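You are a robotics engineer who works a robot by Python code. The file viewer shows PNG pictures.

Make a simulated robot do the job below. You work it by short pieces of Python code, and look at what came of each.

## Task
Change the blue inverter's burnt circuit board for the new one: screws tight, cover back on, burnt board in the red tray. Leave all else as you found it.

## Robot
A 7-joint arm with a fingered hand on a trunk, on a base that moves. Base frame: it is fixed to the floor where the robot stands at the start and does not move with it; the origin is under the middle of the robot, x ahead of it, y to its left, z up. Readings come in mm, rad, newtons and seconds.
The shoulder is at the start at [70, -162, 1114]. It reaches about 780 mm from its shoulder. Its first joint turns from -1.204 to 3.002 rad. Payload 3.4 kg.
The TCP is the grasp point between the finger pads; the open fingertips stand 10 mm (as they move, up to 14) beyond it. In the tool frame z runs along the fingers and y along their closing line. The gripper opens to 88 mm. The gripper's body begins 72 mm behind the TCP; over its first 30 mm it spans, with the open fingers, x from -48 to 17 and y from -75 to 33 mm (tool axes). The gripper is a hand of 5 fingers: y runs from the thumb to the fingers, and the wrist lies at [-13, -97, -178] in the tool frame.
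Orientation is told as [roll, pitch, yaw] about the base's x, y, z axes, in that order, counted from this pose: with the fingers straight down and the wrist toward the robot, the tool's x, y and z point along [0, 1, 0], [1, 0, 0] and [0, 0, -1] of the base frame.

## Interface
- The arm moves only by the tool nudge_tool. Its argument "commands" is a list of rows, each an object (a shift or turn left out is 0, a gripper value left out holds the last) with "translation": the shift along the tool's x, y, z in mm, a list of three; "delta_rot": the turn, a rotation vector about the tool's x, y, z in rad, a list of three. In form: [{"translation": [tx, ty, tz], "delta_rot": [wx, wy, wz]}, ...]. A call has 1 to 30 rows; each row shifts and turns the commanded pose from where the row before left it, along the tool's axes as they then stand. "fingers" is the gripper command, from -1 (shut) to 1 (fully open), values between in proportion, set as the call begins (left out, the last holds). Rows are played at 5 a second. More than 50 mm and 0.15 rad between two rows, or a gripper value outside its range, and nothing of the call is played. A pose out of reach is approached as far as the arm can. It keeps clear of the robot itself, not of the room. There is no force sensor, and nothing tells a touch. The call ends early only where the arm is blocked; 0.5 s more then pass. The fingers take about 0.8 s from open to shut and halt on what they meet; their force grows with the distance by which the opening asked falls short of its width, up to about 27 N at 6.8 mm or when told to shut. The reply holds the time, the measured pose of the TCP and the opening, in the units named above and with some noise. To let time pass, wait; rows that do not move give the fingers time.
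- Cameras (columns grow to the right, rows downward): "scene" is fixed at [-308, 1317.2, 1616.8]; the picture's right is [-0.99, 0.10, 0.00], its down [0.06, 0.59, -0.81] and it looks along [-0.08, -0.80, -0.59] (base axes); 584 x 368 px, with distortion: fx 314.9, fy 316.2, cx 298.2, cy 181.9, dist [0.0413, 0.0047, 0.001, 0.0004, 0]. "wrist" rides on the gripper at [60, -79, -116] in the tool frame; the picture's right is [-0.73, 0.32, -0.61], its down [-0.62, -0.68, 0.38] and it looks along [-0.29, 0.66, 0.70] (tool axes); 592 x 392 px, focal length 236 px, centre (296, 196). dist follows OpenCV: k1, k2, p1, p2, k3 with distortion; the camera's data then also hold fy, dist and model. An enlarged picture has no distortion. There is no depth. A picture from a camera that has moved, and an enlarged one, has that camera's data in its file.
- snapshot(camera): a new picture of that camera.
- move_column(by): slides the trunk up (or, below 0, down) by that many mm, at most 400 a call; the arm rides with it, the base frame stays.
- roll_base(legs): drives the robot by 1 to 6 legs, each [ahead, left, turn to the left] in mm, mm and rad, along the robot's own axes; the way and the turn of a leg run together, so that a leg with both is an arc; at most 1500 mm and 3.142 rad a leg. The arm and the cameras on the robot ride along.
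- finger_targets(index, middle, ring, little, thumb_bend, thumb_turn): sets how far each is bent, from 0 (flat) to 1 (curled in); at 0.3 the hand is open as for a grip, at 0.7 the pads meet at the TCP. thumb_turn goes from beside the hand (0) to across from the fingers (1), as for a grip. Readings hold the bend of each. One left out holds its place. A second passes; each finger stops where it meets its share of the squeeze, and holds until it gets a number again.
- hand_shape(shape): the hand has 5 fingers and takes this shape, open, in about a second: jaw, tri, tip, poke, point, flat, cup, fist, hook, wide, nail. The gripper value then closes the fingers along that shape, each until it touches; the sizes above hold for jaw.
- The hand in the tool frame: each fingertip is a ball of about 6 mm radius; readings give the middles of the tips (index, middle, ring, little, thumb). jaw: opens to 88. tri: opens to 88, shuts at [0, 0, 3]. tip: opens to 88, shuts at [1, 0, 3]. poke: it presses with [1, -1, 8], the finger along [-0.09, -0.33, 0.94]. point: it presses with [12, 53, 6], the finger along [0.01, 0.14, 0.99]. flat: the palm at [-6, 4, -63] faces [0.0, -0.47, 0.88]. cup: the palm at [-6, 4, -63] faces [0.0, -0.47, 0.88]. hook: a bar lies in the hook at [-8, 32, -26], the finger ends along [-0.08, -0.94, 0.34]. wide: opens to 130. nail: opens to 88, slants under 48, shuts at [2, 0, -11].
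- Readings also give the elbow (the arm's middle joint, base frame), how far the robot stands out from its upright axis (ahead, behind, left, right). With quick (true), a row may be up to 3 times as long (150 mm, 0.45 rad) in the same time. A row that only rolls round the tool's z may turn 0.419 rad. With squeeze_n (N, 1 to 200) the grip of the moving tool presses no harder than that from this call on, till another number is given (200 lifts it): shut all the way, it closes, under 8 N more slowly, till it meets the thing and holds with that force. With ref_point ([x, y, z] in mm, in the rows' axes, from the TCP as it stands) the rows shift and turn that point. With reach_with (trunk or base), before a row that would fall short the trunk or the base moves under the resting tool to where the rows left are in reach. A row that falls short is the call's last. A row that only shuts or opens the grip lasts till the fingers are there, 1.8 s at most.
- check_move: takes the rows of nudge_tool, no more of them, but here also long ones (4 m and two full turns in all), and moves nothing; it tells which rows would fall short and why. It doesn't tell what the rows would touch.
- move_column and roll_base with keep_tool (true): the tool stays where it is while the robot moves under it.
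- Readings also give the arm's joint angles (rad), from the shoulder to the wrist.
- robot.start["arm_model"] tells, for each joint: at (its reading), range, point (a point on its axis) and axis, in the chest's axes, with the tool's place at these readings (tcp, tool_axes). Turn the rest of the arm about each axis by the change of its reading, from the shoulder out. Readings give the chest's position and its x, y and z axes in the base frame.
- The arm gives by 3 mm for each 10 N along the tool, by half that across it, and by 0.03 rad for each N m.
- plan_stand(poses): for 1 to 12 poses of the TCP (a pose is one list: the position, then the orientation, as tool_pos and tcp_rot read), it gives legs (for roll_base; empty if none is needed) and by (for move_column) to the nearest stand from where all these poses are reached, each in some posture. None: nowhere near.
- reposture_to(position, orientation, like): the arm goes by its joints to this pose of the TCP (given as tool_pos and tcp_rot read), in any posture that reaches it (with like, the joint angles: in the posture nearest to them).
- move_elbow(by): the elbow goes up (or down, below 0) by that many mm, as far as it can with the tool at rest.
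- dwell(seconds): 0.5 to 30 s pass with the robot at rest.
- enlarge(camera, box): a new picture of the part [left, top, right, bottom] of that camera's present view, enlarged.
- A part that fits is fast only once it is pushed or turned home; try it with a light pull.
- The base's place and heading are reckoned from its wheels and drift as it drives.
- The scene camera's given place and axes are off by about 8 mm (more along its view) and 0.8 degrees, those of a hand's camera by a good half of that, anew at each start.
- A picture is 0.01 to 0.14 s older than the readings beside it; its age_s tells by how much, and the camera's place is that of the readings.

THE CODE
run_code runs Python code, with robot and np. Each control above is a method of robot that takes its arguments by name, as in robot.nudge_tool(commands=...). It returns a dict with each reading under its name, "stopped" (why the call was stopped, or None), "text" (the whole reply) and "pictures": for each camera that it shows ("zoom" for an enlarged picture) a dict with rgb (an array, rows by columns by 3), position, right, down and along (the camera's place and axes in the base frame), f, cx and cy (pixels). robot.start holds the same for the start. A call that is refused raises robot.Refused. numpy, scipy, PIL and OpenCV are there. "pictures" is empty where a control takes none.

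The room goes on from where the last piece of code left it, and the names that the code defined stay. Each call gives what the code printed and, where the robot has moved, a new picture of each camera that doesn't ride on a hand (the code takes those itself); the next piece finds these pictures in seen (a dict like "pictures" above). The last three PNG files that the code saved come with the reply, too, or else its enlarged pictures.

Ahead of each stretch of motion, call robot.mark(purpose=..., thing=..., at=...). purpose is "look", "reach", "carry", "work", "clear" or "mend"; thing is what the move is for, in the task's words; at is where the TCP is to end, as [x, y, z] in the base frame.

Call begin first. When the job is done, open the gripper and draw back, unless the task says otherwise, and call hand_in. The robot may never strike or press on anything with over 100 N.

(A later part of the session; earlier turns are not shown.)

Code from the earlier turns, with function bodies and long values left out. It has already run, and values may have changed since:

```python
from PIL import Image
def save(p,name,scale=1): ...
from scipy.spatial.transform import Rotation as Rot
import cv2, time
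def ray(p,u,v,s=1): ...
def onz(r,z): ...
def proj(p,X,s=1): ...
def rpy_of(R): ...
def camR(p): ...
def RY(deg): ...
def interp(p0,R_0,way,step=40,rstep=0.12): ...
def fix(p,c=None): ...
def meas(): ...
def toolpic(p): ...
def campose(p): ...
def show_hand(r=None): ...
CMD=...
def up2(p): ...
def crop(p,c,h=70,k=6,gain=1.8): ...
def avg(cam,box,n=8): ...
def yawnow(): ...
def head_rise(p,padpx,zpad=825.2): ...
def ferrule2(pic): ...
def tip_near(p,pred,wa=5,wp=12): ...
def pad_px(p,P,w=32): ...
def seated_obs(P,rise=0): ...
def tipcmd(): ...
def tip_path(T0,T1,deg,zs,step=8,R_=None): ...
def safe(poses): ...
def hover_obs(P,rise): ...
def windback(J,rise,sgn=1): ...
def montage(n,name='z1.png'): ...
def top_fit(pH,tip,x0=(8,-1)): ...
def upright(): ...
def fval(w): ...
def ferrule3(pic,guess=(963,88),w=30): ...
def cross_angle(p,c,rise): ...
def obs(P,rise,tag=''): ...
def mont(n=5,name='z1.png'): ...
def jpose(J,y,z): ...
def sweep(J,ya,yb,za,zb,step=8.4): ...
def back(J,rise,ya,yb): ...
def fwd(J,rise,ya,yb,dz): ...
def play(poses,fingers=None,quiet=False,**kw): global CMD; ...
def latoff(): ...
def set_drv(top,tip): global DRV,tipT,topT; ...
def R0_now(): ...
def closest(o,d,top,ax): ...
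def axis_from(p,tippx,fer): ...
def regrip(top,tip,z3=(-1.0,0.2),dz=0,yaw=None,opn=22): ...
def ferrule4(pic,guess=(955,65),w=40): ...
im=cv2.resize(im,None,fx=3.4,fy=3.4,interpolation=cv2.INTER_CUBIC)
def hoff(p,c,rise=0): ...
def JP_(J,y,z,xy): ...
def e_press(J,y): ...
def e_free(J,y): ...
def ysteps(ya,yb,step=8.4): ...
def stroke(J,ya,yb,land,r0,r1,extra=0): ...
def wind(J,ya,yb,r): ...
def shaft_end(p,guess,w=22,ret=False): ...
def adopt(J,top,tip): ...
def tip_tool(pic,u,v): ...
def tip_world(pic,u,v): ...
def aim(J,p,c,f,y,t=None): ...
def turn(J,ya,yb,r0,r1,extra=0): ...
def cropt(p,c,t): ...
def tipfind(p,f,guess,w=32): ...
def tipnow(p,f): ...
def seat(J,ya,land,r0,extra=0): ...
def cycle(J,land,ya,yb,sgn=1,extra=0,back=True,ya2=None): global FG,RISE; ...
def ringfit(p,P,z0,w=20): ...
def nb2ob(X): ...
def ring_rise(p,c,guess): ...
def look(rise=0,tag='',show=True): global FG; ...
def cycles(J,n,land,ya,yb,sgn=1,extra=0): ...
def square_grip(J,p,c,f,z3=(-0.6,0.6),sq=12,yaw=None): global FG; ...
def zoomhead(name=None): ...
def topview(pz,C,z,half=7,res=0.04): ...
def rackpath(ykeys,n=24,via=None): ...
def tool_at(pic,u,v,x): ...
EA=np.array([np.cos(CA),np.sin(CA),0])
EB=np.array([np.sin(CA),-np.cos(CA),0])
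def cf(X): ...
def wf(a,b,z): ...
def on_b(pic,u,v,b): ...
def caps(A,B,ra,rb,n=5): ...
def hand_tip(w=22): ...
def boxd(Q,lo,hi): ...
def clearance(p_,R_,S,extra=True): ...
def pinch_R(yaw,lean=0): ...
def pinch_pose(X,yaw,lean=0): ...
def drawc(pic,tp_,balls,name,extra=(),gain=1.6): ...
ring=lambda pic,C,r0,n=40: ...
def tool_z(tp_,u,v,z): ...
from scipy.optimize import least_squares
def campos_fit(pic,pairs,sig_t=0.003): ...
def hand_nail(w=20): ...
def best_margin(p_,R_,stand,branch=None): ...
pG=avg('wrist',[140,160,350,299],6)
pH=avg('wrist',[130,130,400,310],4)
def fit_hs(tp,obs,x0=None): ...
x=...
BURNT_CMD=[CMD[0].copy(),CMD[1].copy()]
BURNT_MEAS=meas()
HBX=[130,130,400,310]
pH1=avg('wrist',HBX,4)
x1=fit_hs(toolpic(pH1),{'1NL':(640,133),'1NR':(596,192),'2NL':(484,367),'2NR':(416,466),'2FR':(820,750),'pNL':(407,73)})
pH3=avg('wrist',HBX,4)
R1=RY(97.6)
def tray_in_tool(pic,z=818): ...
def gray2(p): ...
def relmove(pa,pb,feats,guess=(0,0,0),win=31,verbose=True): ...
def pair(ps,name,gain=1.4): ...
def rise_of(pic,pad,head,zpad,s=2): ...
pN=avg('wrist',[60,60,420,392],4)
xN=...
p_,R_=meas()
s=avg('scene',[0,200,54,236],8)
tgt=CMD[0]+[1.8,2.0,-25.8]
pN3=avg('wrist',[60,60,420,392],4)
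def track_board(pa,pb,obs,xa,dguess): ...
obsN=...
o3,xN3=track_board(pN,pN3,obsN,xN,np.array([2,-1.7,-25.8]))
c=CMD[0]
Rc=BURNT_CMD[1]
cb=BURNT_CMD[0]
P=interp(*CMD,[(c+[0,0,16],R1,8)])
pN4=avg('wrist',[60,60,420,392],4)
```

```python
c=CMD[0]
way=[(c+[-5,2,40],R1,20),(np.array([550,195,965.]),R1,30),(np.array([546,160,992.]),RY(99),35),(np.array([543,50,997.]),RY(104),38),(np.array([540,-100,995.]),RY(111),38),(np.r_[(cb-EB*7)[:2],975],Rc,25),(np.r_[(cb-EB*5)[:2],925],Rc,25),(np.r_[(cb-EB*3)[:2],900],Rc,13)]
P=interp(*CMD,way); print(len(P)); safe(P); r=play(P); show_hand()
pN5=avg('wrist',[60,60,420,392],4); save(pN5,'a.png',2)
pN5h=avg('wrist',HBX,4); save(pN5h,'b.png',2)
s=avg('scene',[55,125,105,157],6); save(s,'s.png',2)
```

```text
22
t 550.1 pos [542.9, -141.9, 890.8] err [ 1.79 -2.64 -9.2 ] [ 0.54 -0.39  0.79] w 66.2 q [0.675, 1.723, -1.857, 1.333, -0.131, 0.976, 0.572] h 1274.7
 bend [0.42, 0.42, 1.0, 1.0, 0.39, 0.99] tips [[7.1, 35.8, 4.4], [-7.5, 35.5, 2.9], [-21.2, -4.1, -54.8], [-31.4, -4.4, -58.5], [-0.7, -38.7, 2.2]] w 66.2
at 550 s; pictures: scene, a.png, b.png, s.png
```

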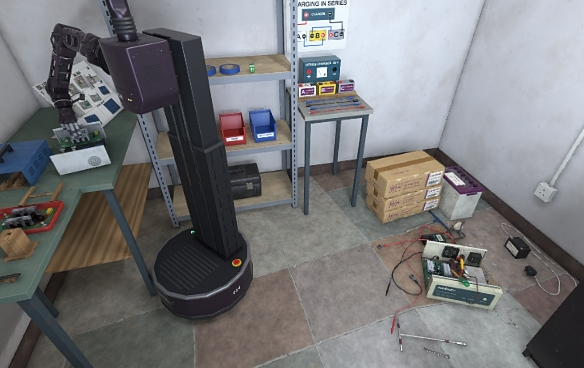

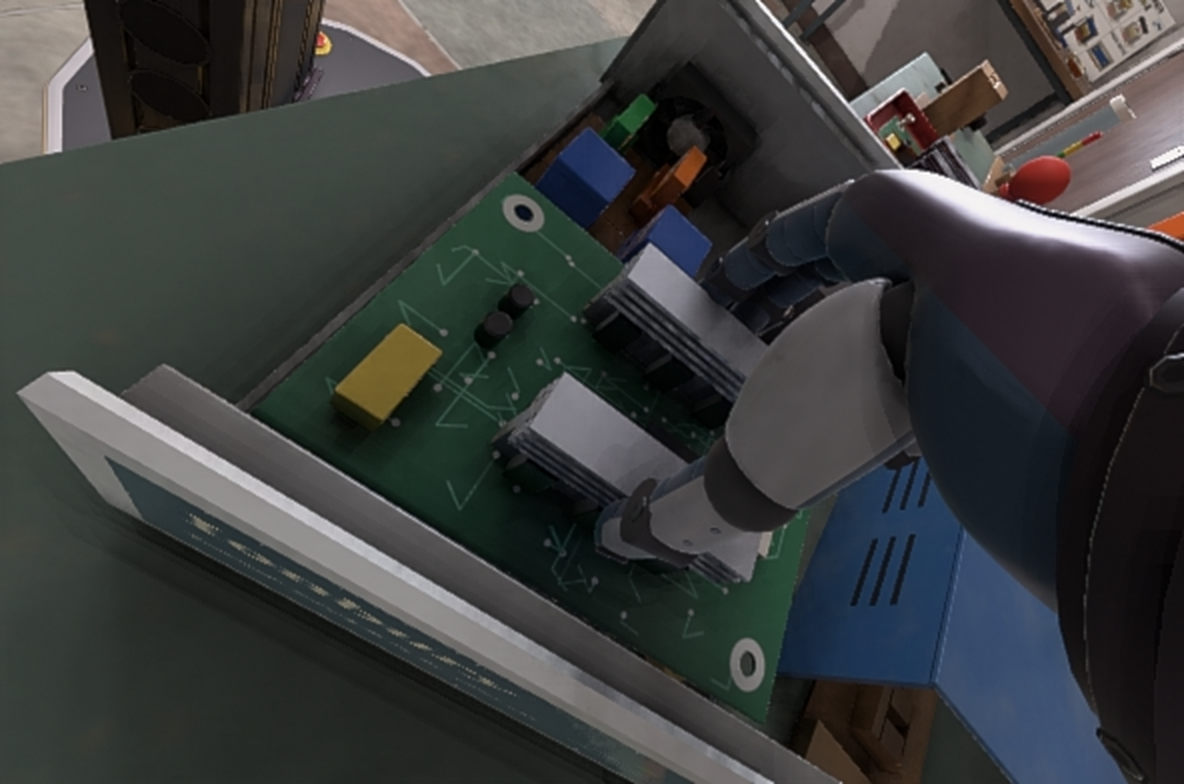

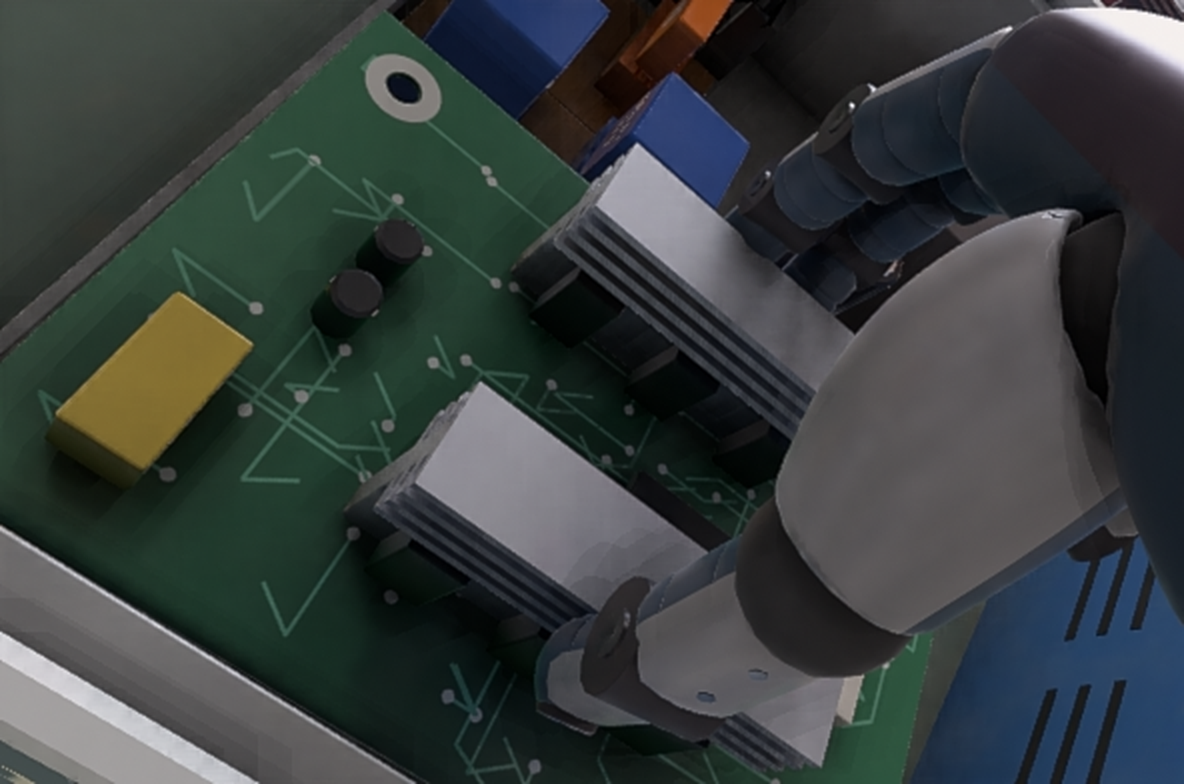

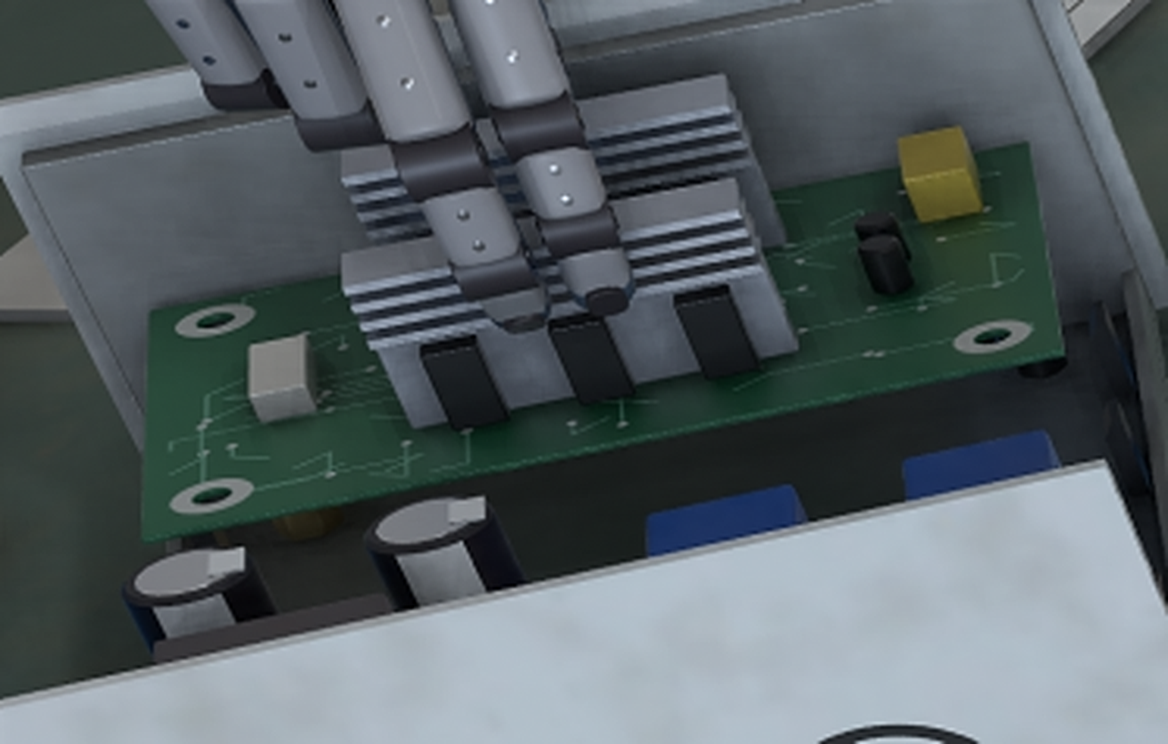

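```python
xa=fit_hs(toolpic(pN5h),{'1NL':(637,143),'1NR':(594,203),'2NL':(480,381),'2NR':(413,480),'2FR':(821,767),'pNL':(403,88)})
xb=fit_hs(toolpic(pN5),{'1NL':(651,243),'2NL':(565,372),'2FR':(750,581),'pNL':(522,213),'cNL':(515,171),'cFR':(765,724),'pFR':(747,664)})
def tcp_avg(n=12):
    ps=[campose(robot.enlarge(camera='wrist',box=[0,0,60,40])['pictures']['zoom']) for _ in range(n)]
    return np.mean([p for p,_ in ps],0),Rot.from_matrix([R for _,R in ps]).mean().as_matrix(),np.std([p for p,_ in ps],0)
pm,Rm,sd=tcp_avg(); print(pm,sd,rpy_of(Rm))
def board_world(p_,R_,x):
    Rb=R_@Rot.from_rotvec(x[3:]).as_matrix(); c=p_+R_@x[:3]+Rb@[0,0,34.8]; print('board centre',cf(c),'rpy',np.degrees(rpy_of(Rb))); return c,Rb
board_world(pm,Rm,xa); board_world(pm,Rm,xb)
for pic,x_ in ((pH,x),(pH1,x1)): board_world(*campose(pic),x_)
board_world(*BURNT_MEAS,x1)
```

```text
board in tool [ 1.65 -1.13 -5.6 ] [ 0.47 -0.1  -0.02] res [-0.6 -0.8  1.3  1.5 -0.5 -1.1  0.   0.5 -0.  -0.1 -0.1  0. ]
board in tool [ 1.43 -0.82 -5.1 ] [ 0.24 -0.05 -0.18] res [-0.9  0.1  0.4  0.3 -0.2 -0.4  1.8  0.5 -1.3 -0.8 -0.2  0.8  0.3 -0.5]
[ 544.27 -142.1   890.48] [0. 0. 0.] [-0.01 -0.01  1.98]
board centre [-69.25  40.05 861.25] rpy [ -0.78  -0.01 113.3 ]
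board centre [-69.05  39.59 860.77] rpy [ -0.73  -0.24 113.46]
board centre [-67.4   40.18 825.31] rpy [ -0.68  -0.78 113.29]
board centre [-68.69  40.6  826.27] rpy [ -0.57  -0.73 113.31]
board centre [-69.52  39.56 826.83] rpy [ -0.38  -0.69 113.48]
at 550 s; pictures: 1575_zoom.png, 1576_zoom.png, 1577_zoom.png
```

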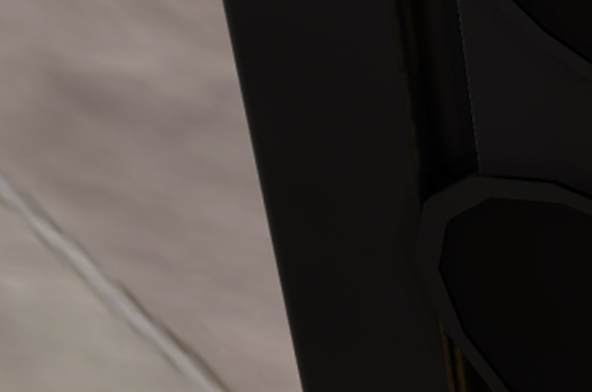

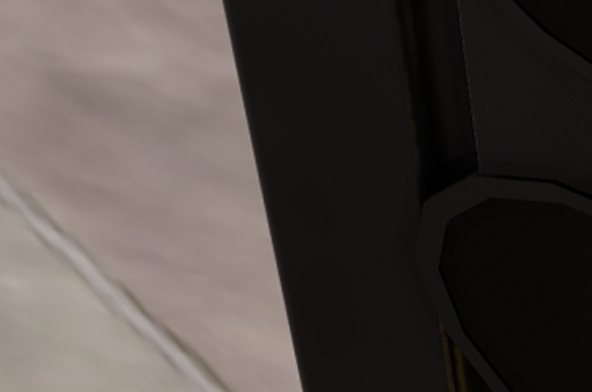

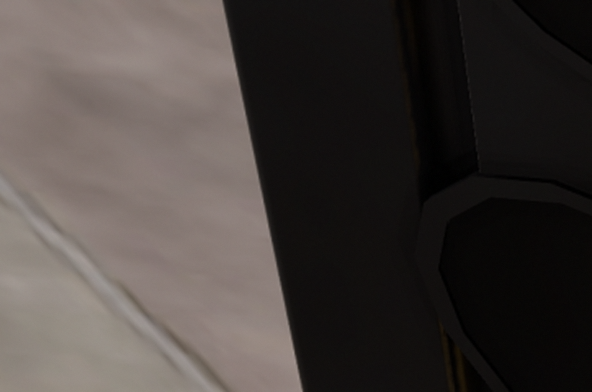

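```python
tgt=CMD[0]+EB*0.7; tgt[2]=876.5
P=interp(*CMD,[(tgt+[0,0,6],Rc,10),(tgt,Rc,3)]); safe(P); r=play(P)
pN6=avg('wrist',HBX,4); save(pN6,'b.png',2); save(pH3,'a.png',2); save(pH1,'a0.png',2)
board_world(*meas(),xa); board_world(*campose(pN6),xa)
```

```text
t 551.2 pos [543.3, -141.8, 866.7] err [ 1.92 -1.89 -9.8 ] [ 0.65 -0.35  0.73] w 66.2 q [0.661, 1.646, -1.904, 1.257, -0.054, 0.974, 0.51] h 1274.7
board centre [-70.08  39.42 837.47] rpy [ -0.68   0.01 113.35]
board centre [-66.67  40.92 837.16] rpy [ -0.66   0.11 113.24]
at 551 s; pictures: scene, b.png, a.png, a0.png
```

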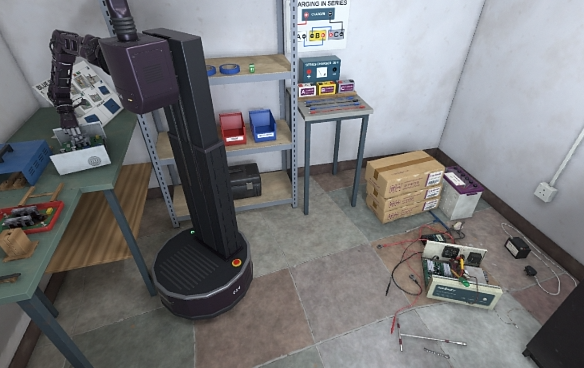

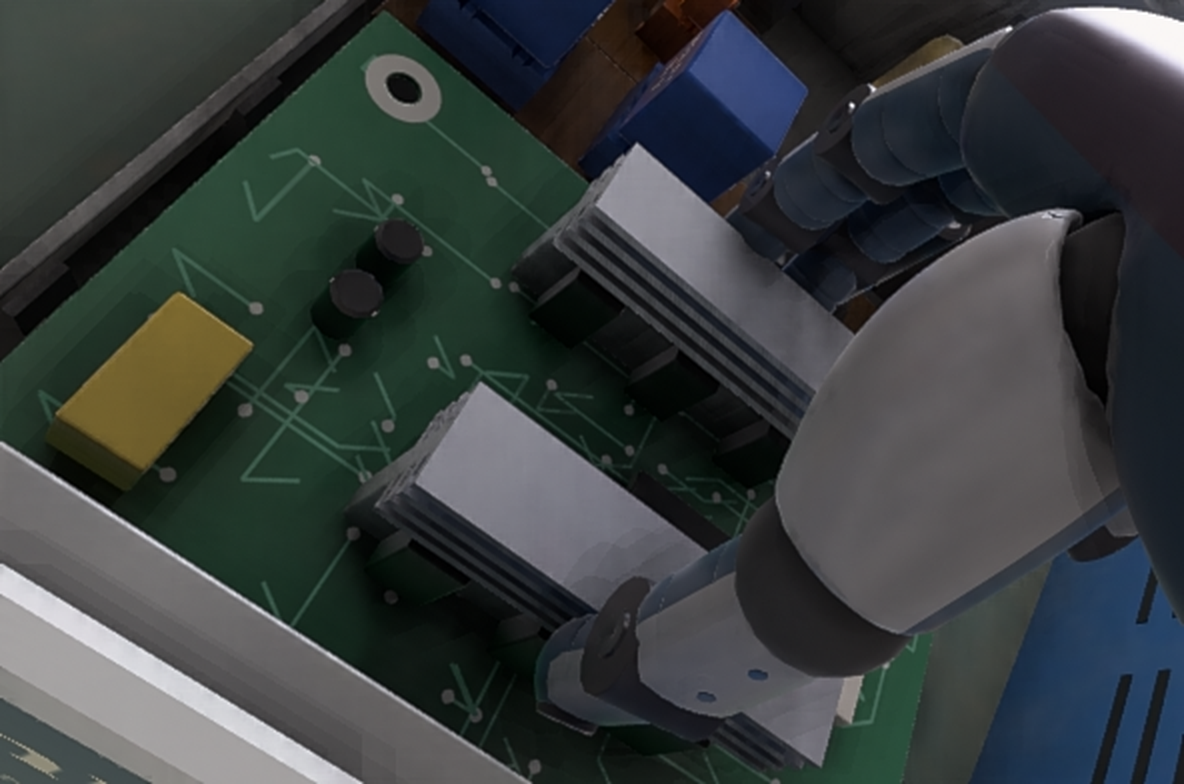

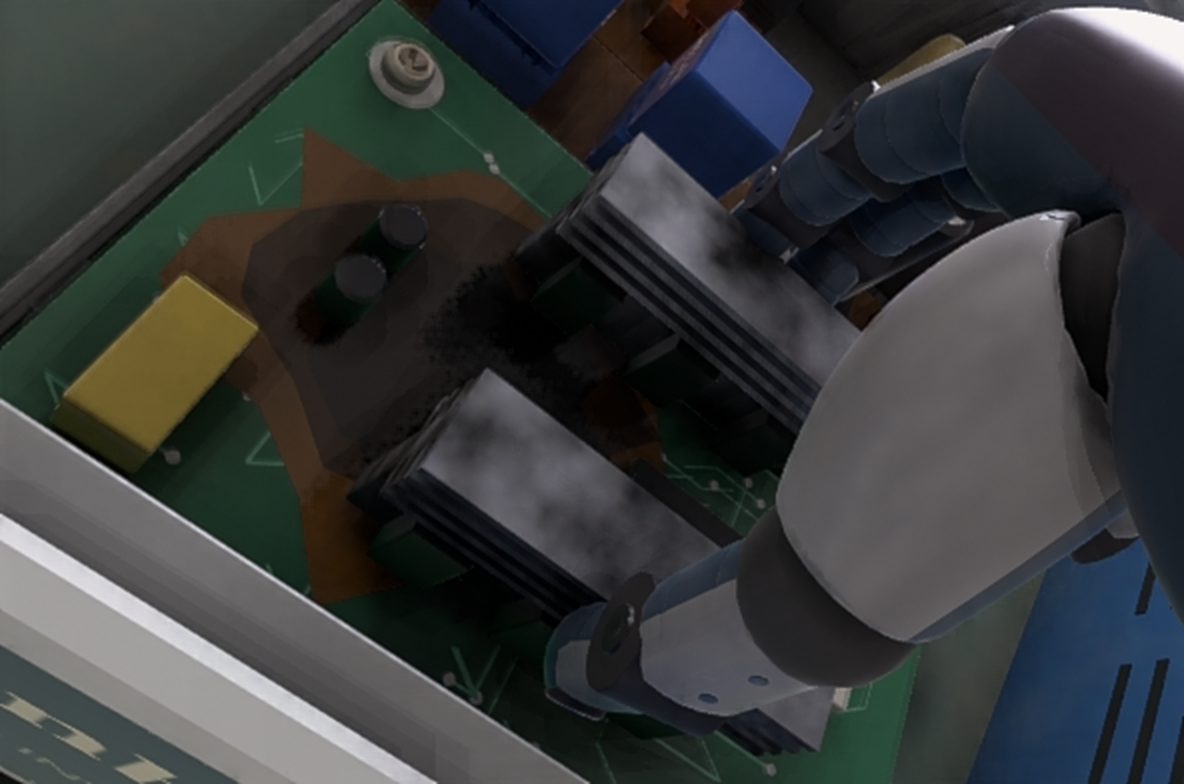

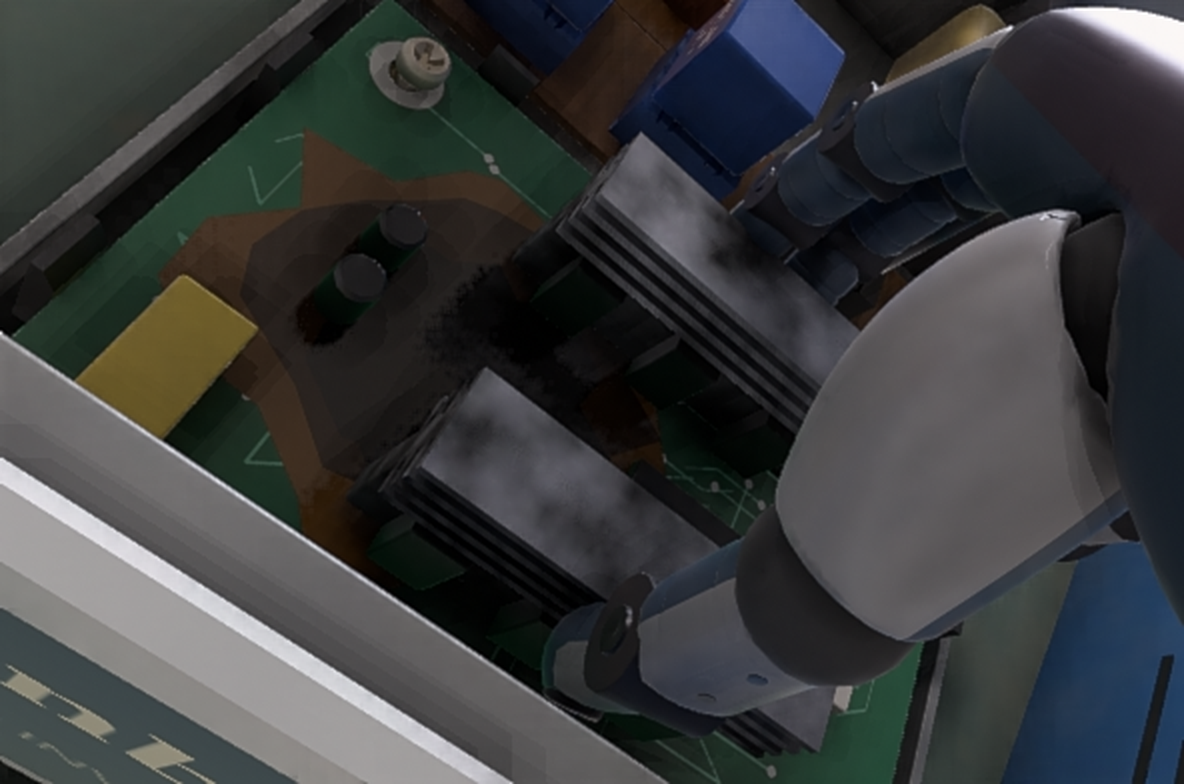

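```python
def reg(pa,pb,pts,lines,guess):
    fa=fix(pa); fb=fix(pb); Mb=camR(fb); ca=np.array(fa['position'])
    def cam(x):
        M=Rot.from_rotvec(x[3:]).as_matrix()@Mb; q=dict(fb); q.update(position=ca+x[:3],right=M[:,0],down=M[:,1],along=M[:,2]); return q
    def res(x):
        q=cam(x); out=[]
        for a_,b_,z in pts: out+=list(proj(q,onz(ray(fa,*a_,2),z),2)-np.array(b_))
        for (a1,a2),bs,z in lines:
            A=proj(q,onz(ray(fa,*a1,2),z),2); B=proj(q,onz(ray(fa,*a2,2),z),2); n=np.array([B[1]-A[1],A[0]-B[0]]); n/=np.linalg.norm(n)
            out+=[(np.array(b_)-A)@n/2 for b_ in bs]
        return np.r_[out,x[3:]/0.0015]
    s=least_squares(res,np.r_[guess,0,0,0]); print('shift',s.x[:3],np.degrees(s.x[3:]),'res',s.fun.round(1)); return cam(s.x)
def tool_of(q):
    """TCP pose from a calibrated wrist camera pose"""
    t=toolpic(q); Rt=camR(t); R_=camR(q)@Rt.T; return np.array(q['position'])-R_@np.array(t['position']),R_
q6=reg(pH1,pN6,[((843,57),(808,91),860),((753,167),(722,190),860),((651,97),(620,130),860),((613,131),(581,160),835)],
   [(((0,333),(665,783)),[(0,442),(528,783)],893),(((0,458),(503,783)),[(0,563),(357,783)],901),(((0,244),(330,0)),[(0,266),(350,0)],828)],(0,0,11))
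c_old,Rb_old=board_world(*tool_of(fix(pH1)),x1); c_new,Rb_new=board_world(*tool_of(q6),xa); print(cf(c_new)-cf(c_old))
im=np.hstack([crop(pH1,(745,100),110,4),crop(pN6,(715,120),110,4)]); Image.fromarray(im).save('c.png')
```

```text
shift [-0.22  3.55  8.18] [ 0.08  0.   -0.06] res [ 4.6 -6.1 -3.6  7.5 -3.9  0.6  3.   0.1 -2.9 -2.8  1.4  1.3 -1.4 -0.1  0.9  0.  -0.7]
board centre [-68.69  40.6  826.27] rpy [ -0.57  -0.73 113.31]
board centre [-67.59  39.57 834.18] rpy [ -0.69   0.04 113.18]
[ 1.1  -1.02  7.91]
Traceback (most recent call last):
  File "code233", line 19, in <module>
    im=np.hstack([crop(pH1,(745,100),110,4),crop(pN6,(715,120),110,4)]); Image.fromarray(im).save('c.png')
ValueError: all the input array dimensions except for the concatenation axis must match exactly, but along dimension 0, the array at index 0 has size 420 and the array at index 1 has size 440
at 551 s; pictures: none, as the robot has not moved
```

```python
def gridcrop(p,x0,y0,w,h,k=4,gain=2.2,step=20):
    a=up2(p)[y0:y0+h,x0:x0+w]; b=np.clip(cv2.resize(a,None,fx=k,fy=k,interpolation=cv2.INTER_CUBIC)*gain,0,255).astype(np.uint8); b=np.ascontiguousarray(b)
    for x in range((x0+step-1)//step*step,x0+w,step):
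        X=int((x-x0+0.5)*k); cv2.line(b,(X,0),(X,8),(255,255,0),1); cv2.putText(b,str(x),(X-12,20),0,0.35,(255,255,0))
        for y in range((y0+step-1)//step*step,y0+h,step): cv2.circle(b,(X,int((y-y0+0.5)*k)),1,(255,255,0),-1)
    for y in range((y0+step-1)//step*step,y0+h,step):
        Y=int((y-y0+0.5)*k); cv2.putText(b,str(y),(2,Y+4),0,0.35,(255,255,0))
    return b
Image.fromarray(gridcrop(pH1,570,0,290,210)).save('c0.png'); Image.fromarray(gridcrop(pN6,570,0,290,210)).save('c1.png')
```

```text
at 551 s; pictures: c0.png, c1.png
```

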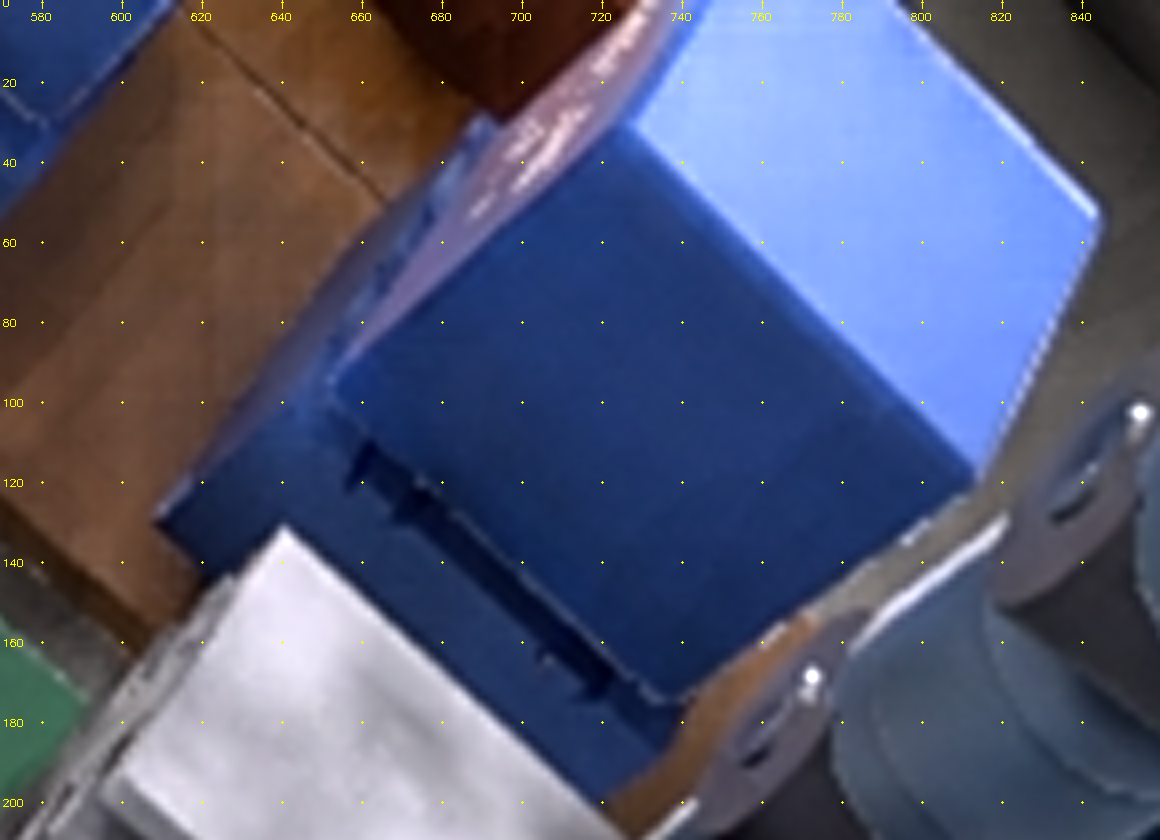

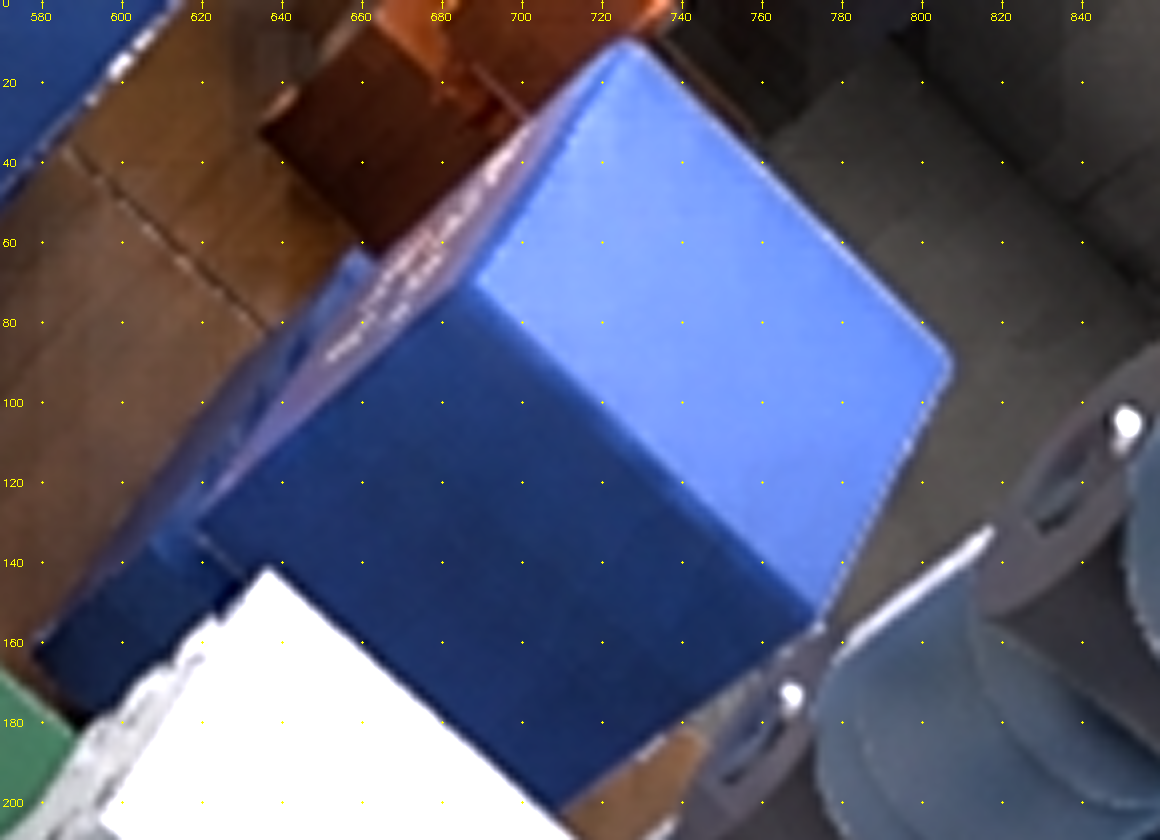

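```python
Image.fromarray(gridcrop(pG,520,0,290,260,k=3)).save('c0.png')
def tri2(r1,r2):
    (o1,d1),(o2,d2)=r1,r2; t=np.linalg.lstsq(np.c_[d1,-d2],o2-o1,rcond=None)[0]; A,B=o1+t[0]*d1,o2+t[1]*d2; return (A+B)/2,np.linalg.norm(A-B)
print(tri2(ray(fix(pG),783,86,2),ray(fix(pH1),845.5,55,2)),tri2(ray(fix(pG),538,160,2),ray(fix(pH1),608,130,2)))
for zt,zl in ((856,828),(860,832)):
  q6=reg(pH1,pN6,[((728,30),(688,69),zt),((845.5,55),(808,90.5),zt),((814,118),(775,152),zt),((652,97),(619,132),zl+3),((608,130),(578,163),zl-10)],
   [(((0,333),(665,783)),[(0,442),(528,783)],893),(((0,458),(503,783)),[(0,563),(357,783)],901),(((0,244),(330,0)),[(0,266),(350,0)],828)],(0,0,11))
  c_new,Rb_new=board_world(*tool_of(q6),xa); print(cf(c_new)-cf(c_old))
```

```text
(array([500.18, -55.34, 857.03]), np.float64(0.2046436066120006)) (array([484.85, -83.56, 812.09]), np.float64(0.04238894524411908))
shift [ 0.25  3.01 11.57] [0.06 0.01 0.09] res [ 1.1 -0.6 -0.  -1.2 -0.9  0.7 -0.5 -0.9 -1.1 -0.6 -1.6 -0.8  1.   1.4  1.4  2.5  0.7  0.1  1. ]
board centre [-67.62  40.15 837.54] rpy [ -0.67   0.05 113.33]
[ 1.07 -0.45 11.26]
shift [ 0.14  3.09 11.1 ] [0.05 0.01 0.07] res [ 1.  -0.4 -0.  -1.1 -0.9  0.9 -0.4 -0.9 -1.  -0.6 -1.7 -1.   1.1  1.5  1.2  2.3  0.6  0.1  0.8]
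board centre [-67.67  40.07 837.05] rpy [ -0.67   0.06 113.32]
[ 1.02 -0.53 10.78]
at 551 s; pictures: c0.png
```

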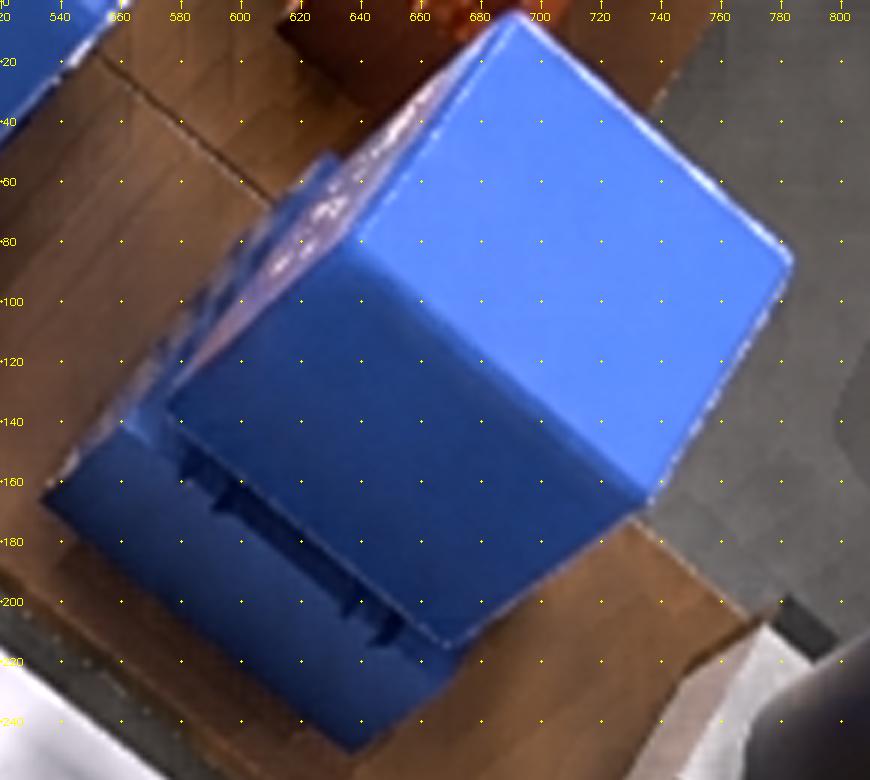

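```python
c=CMD[0]; d=-EA*1.4+EB*0.5
P=[(c+d+[0,0,-2],Rc),(c+d+[0,0,-5],Rc),(c+d+[0,0,-8],Rc),(c+d+[0,0,-10.5],Rc),(c+d+[0,0,-12.7],Rc)]
r=play(P); show_hand()
pN7=avg('wrist',HBX,4); save(pN7,'b.png',2)
h7=avg('wrist',[195,130,255,170],6); save(h7,'a.png',2)
s=avg('scene',[55,125,105,157],6); save(s,'s.png',2)
```

```text
t 552.5 pos [543.5, -142.0, 856.3] err [ 3.22 -1.09 -7.5 ] [ 0.65 -0.35  0.73] w 66.2 q [0.646, 1.611, -1.925, 1.222, -0.009, 0.976, 0.471] h 1274.7
 bend [0.42, 0.42, 1.0, 1.0, 0.39, 0.99] tips [[7.1, 35.8, 4.4], [-7.5, 35.5, 2.9], [-21.2, -4.1, -54.8], [-31.4, -4.4, -58.5], [0.5, -38.6, 3.2]] w 66.2
at 553 s; pictures: scene, b.png, a.png, s.png
```

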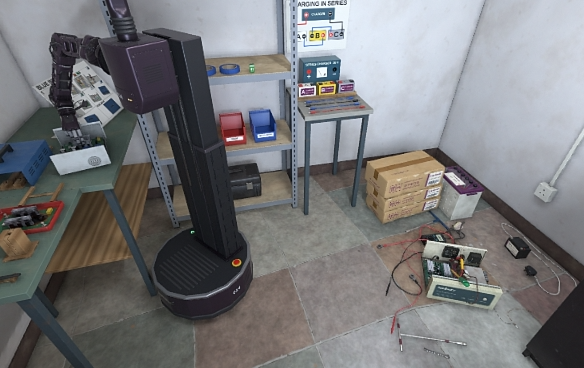

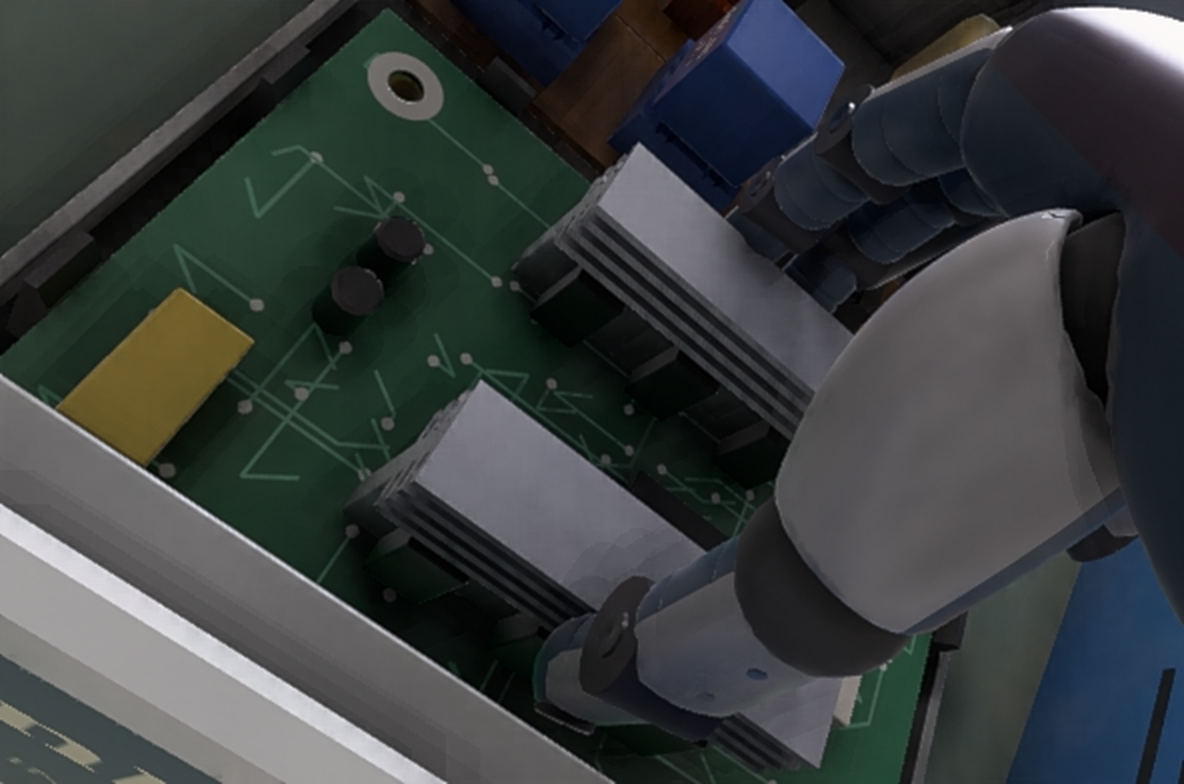

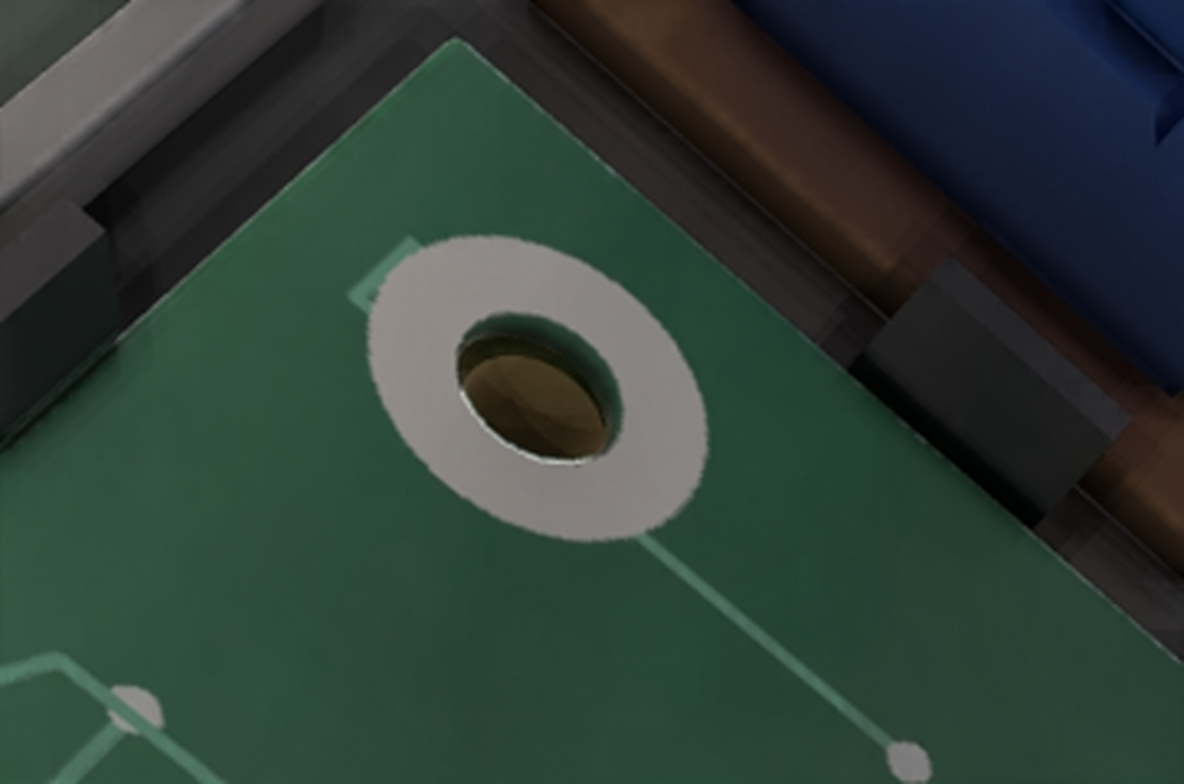

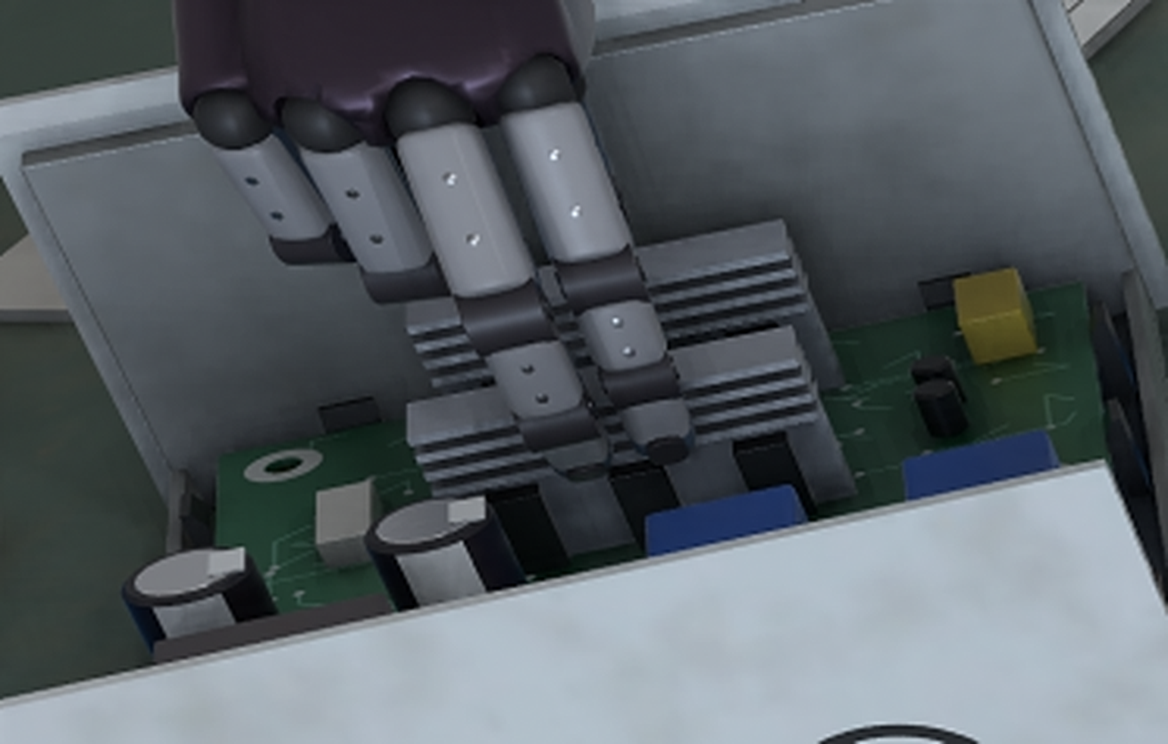

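```python
c=CMD[0]
r=play([(c+[0,0,-2],Rc)])
robot.mark(purpose='clear',thing='new circuit board',at=[544,-143,930])
r=play([(CMD[0],Rc)],fingers=fval(77)); show_hand()
pN8=avg('wrist',HBX,4); save(pN8,'b.png',2)
P=interp(*CMD,[(CMD[0]+[0,0,16],Rc,8),(np.r_[CMD[0][:2]-EB[:2]*3,935],Rc,30)]); safe(P); r=play(P)
pN9=avg('wrist',[140,150,340,350],4); save(pN9,'a.png',2)
s=avg('scene',[55,125,105,157],6); save(s,'s.png',2)
```

```text
t 552.9 pos [543.7, -142.2, 856.0] err [ 3.42 -1.29 -5.8 ] [ 0.65 -0.35  0.73] w 66.1 q [0.644, 1.607, -1.927, 1.216, -0.003, 0.976, 0.468] h 1274.8
t 554.2 pos [543.9, -142.9, 853.8] err [ 3.62 -1.99 -8.  ] [ 0.48 -0.54  0.73] w 77.5 q [0.642, 1.602, -1.93, 1.213, 0.002, 0.976, 0.464] h 1274.7
 bend [0.35, 0.35, 0.97, 0.98, 0.35, 0.98] tips [[8.0, 43.1, 4.5], [-6.5, 43.9, 2.9], [-20.6, -6.1, -47.9], [-30.4, -6.6, -53.8], [-0.4, -45.1, 3.8]] w 77.5
t 555.5 pos [542.8, -139.8, 925.5] err [ 3.68 -1.66 -9.5 ] [ 0.43 -0.57  0.79] w 77.6 q [0.649, 1.827, -1.747, 1.431, -0.218, 0.991, 0.665] h 1274.7
at 556 s; pictures: scene, b.png, a.png, s.png
```

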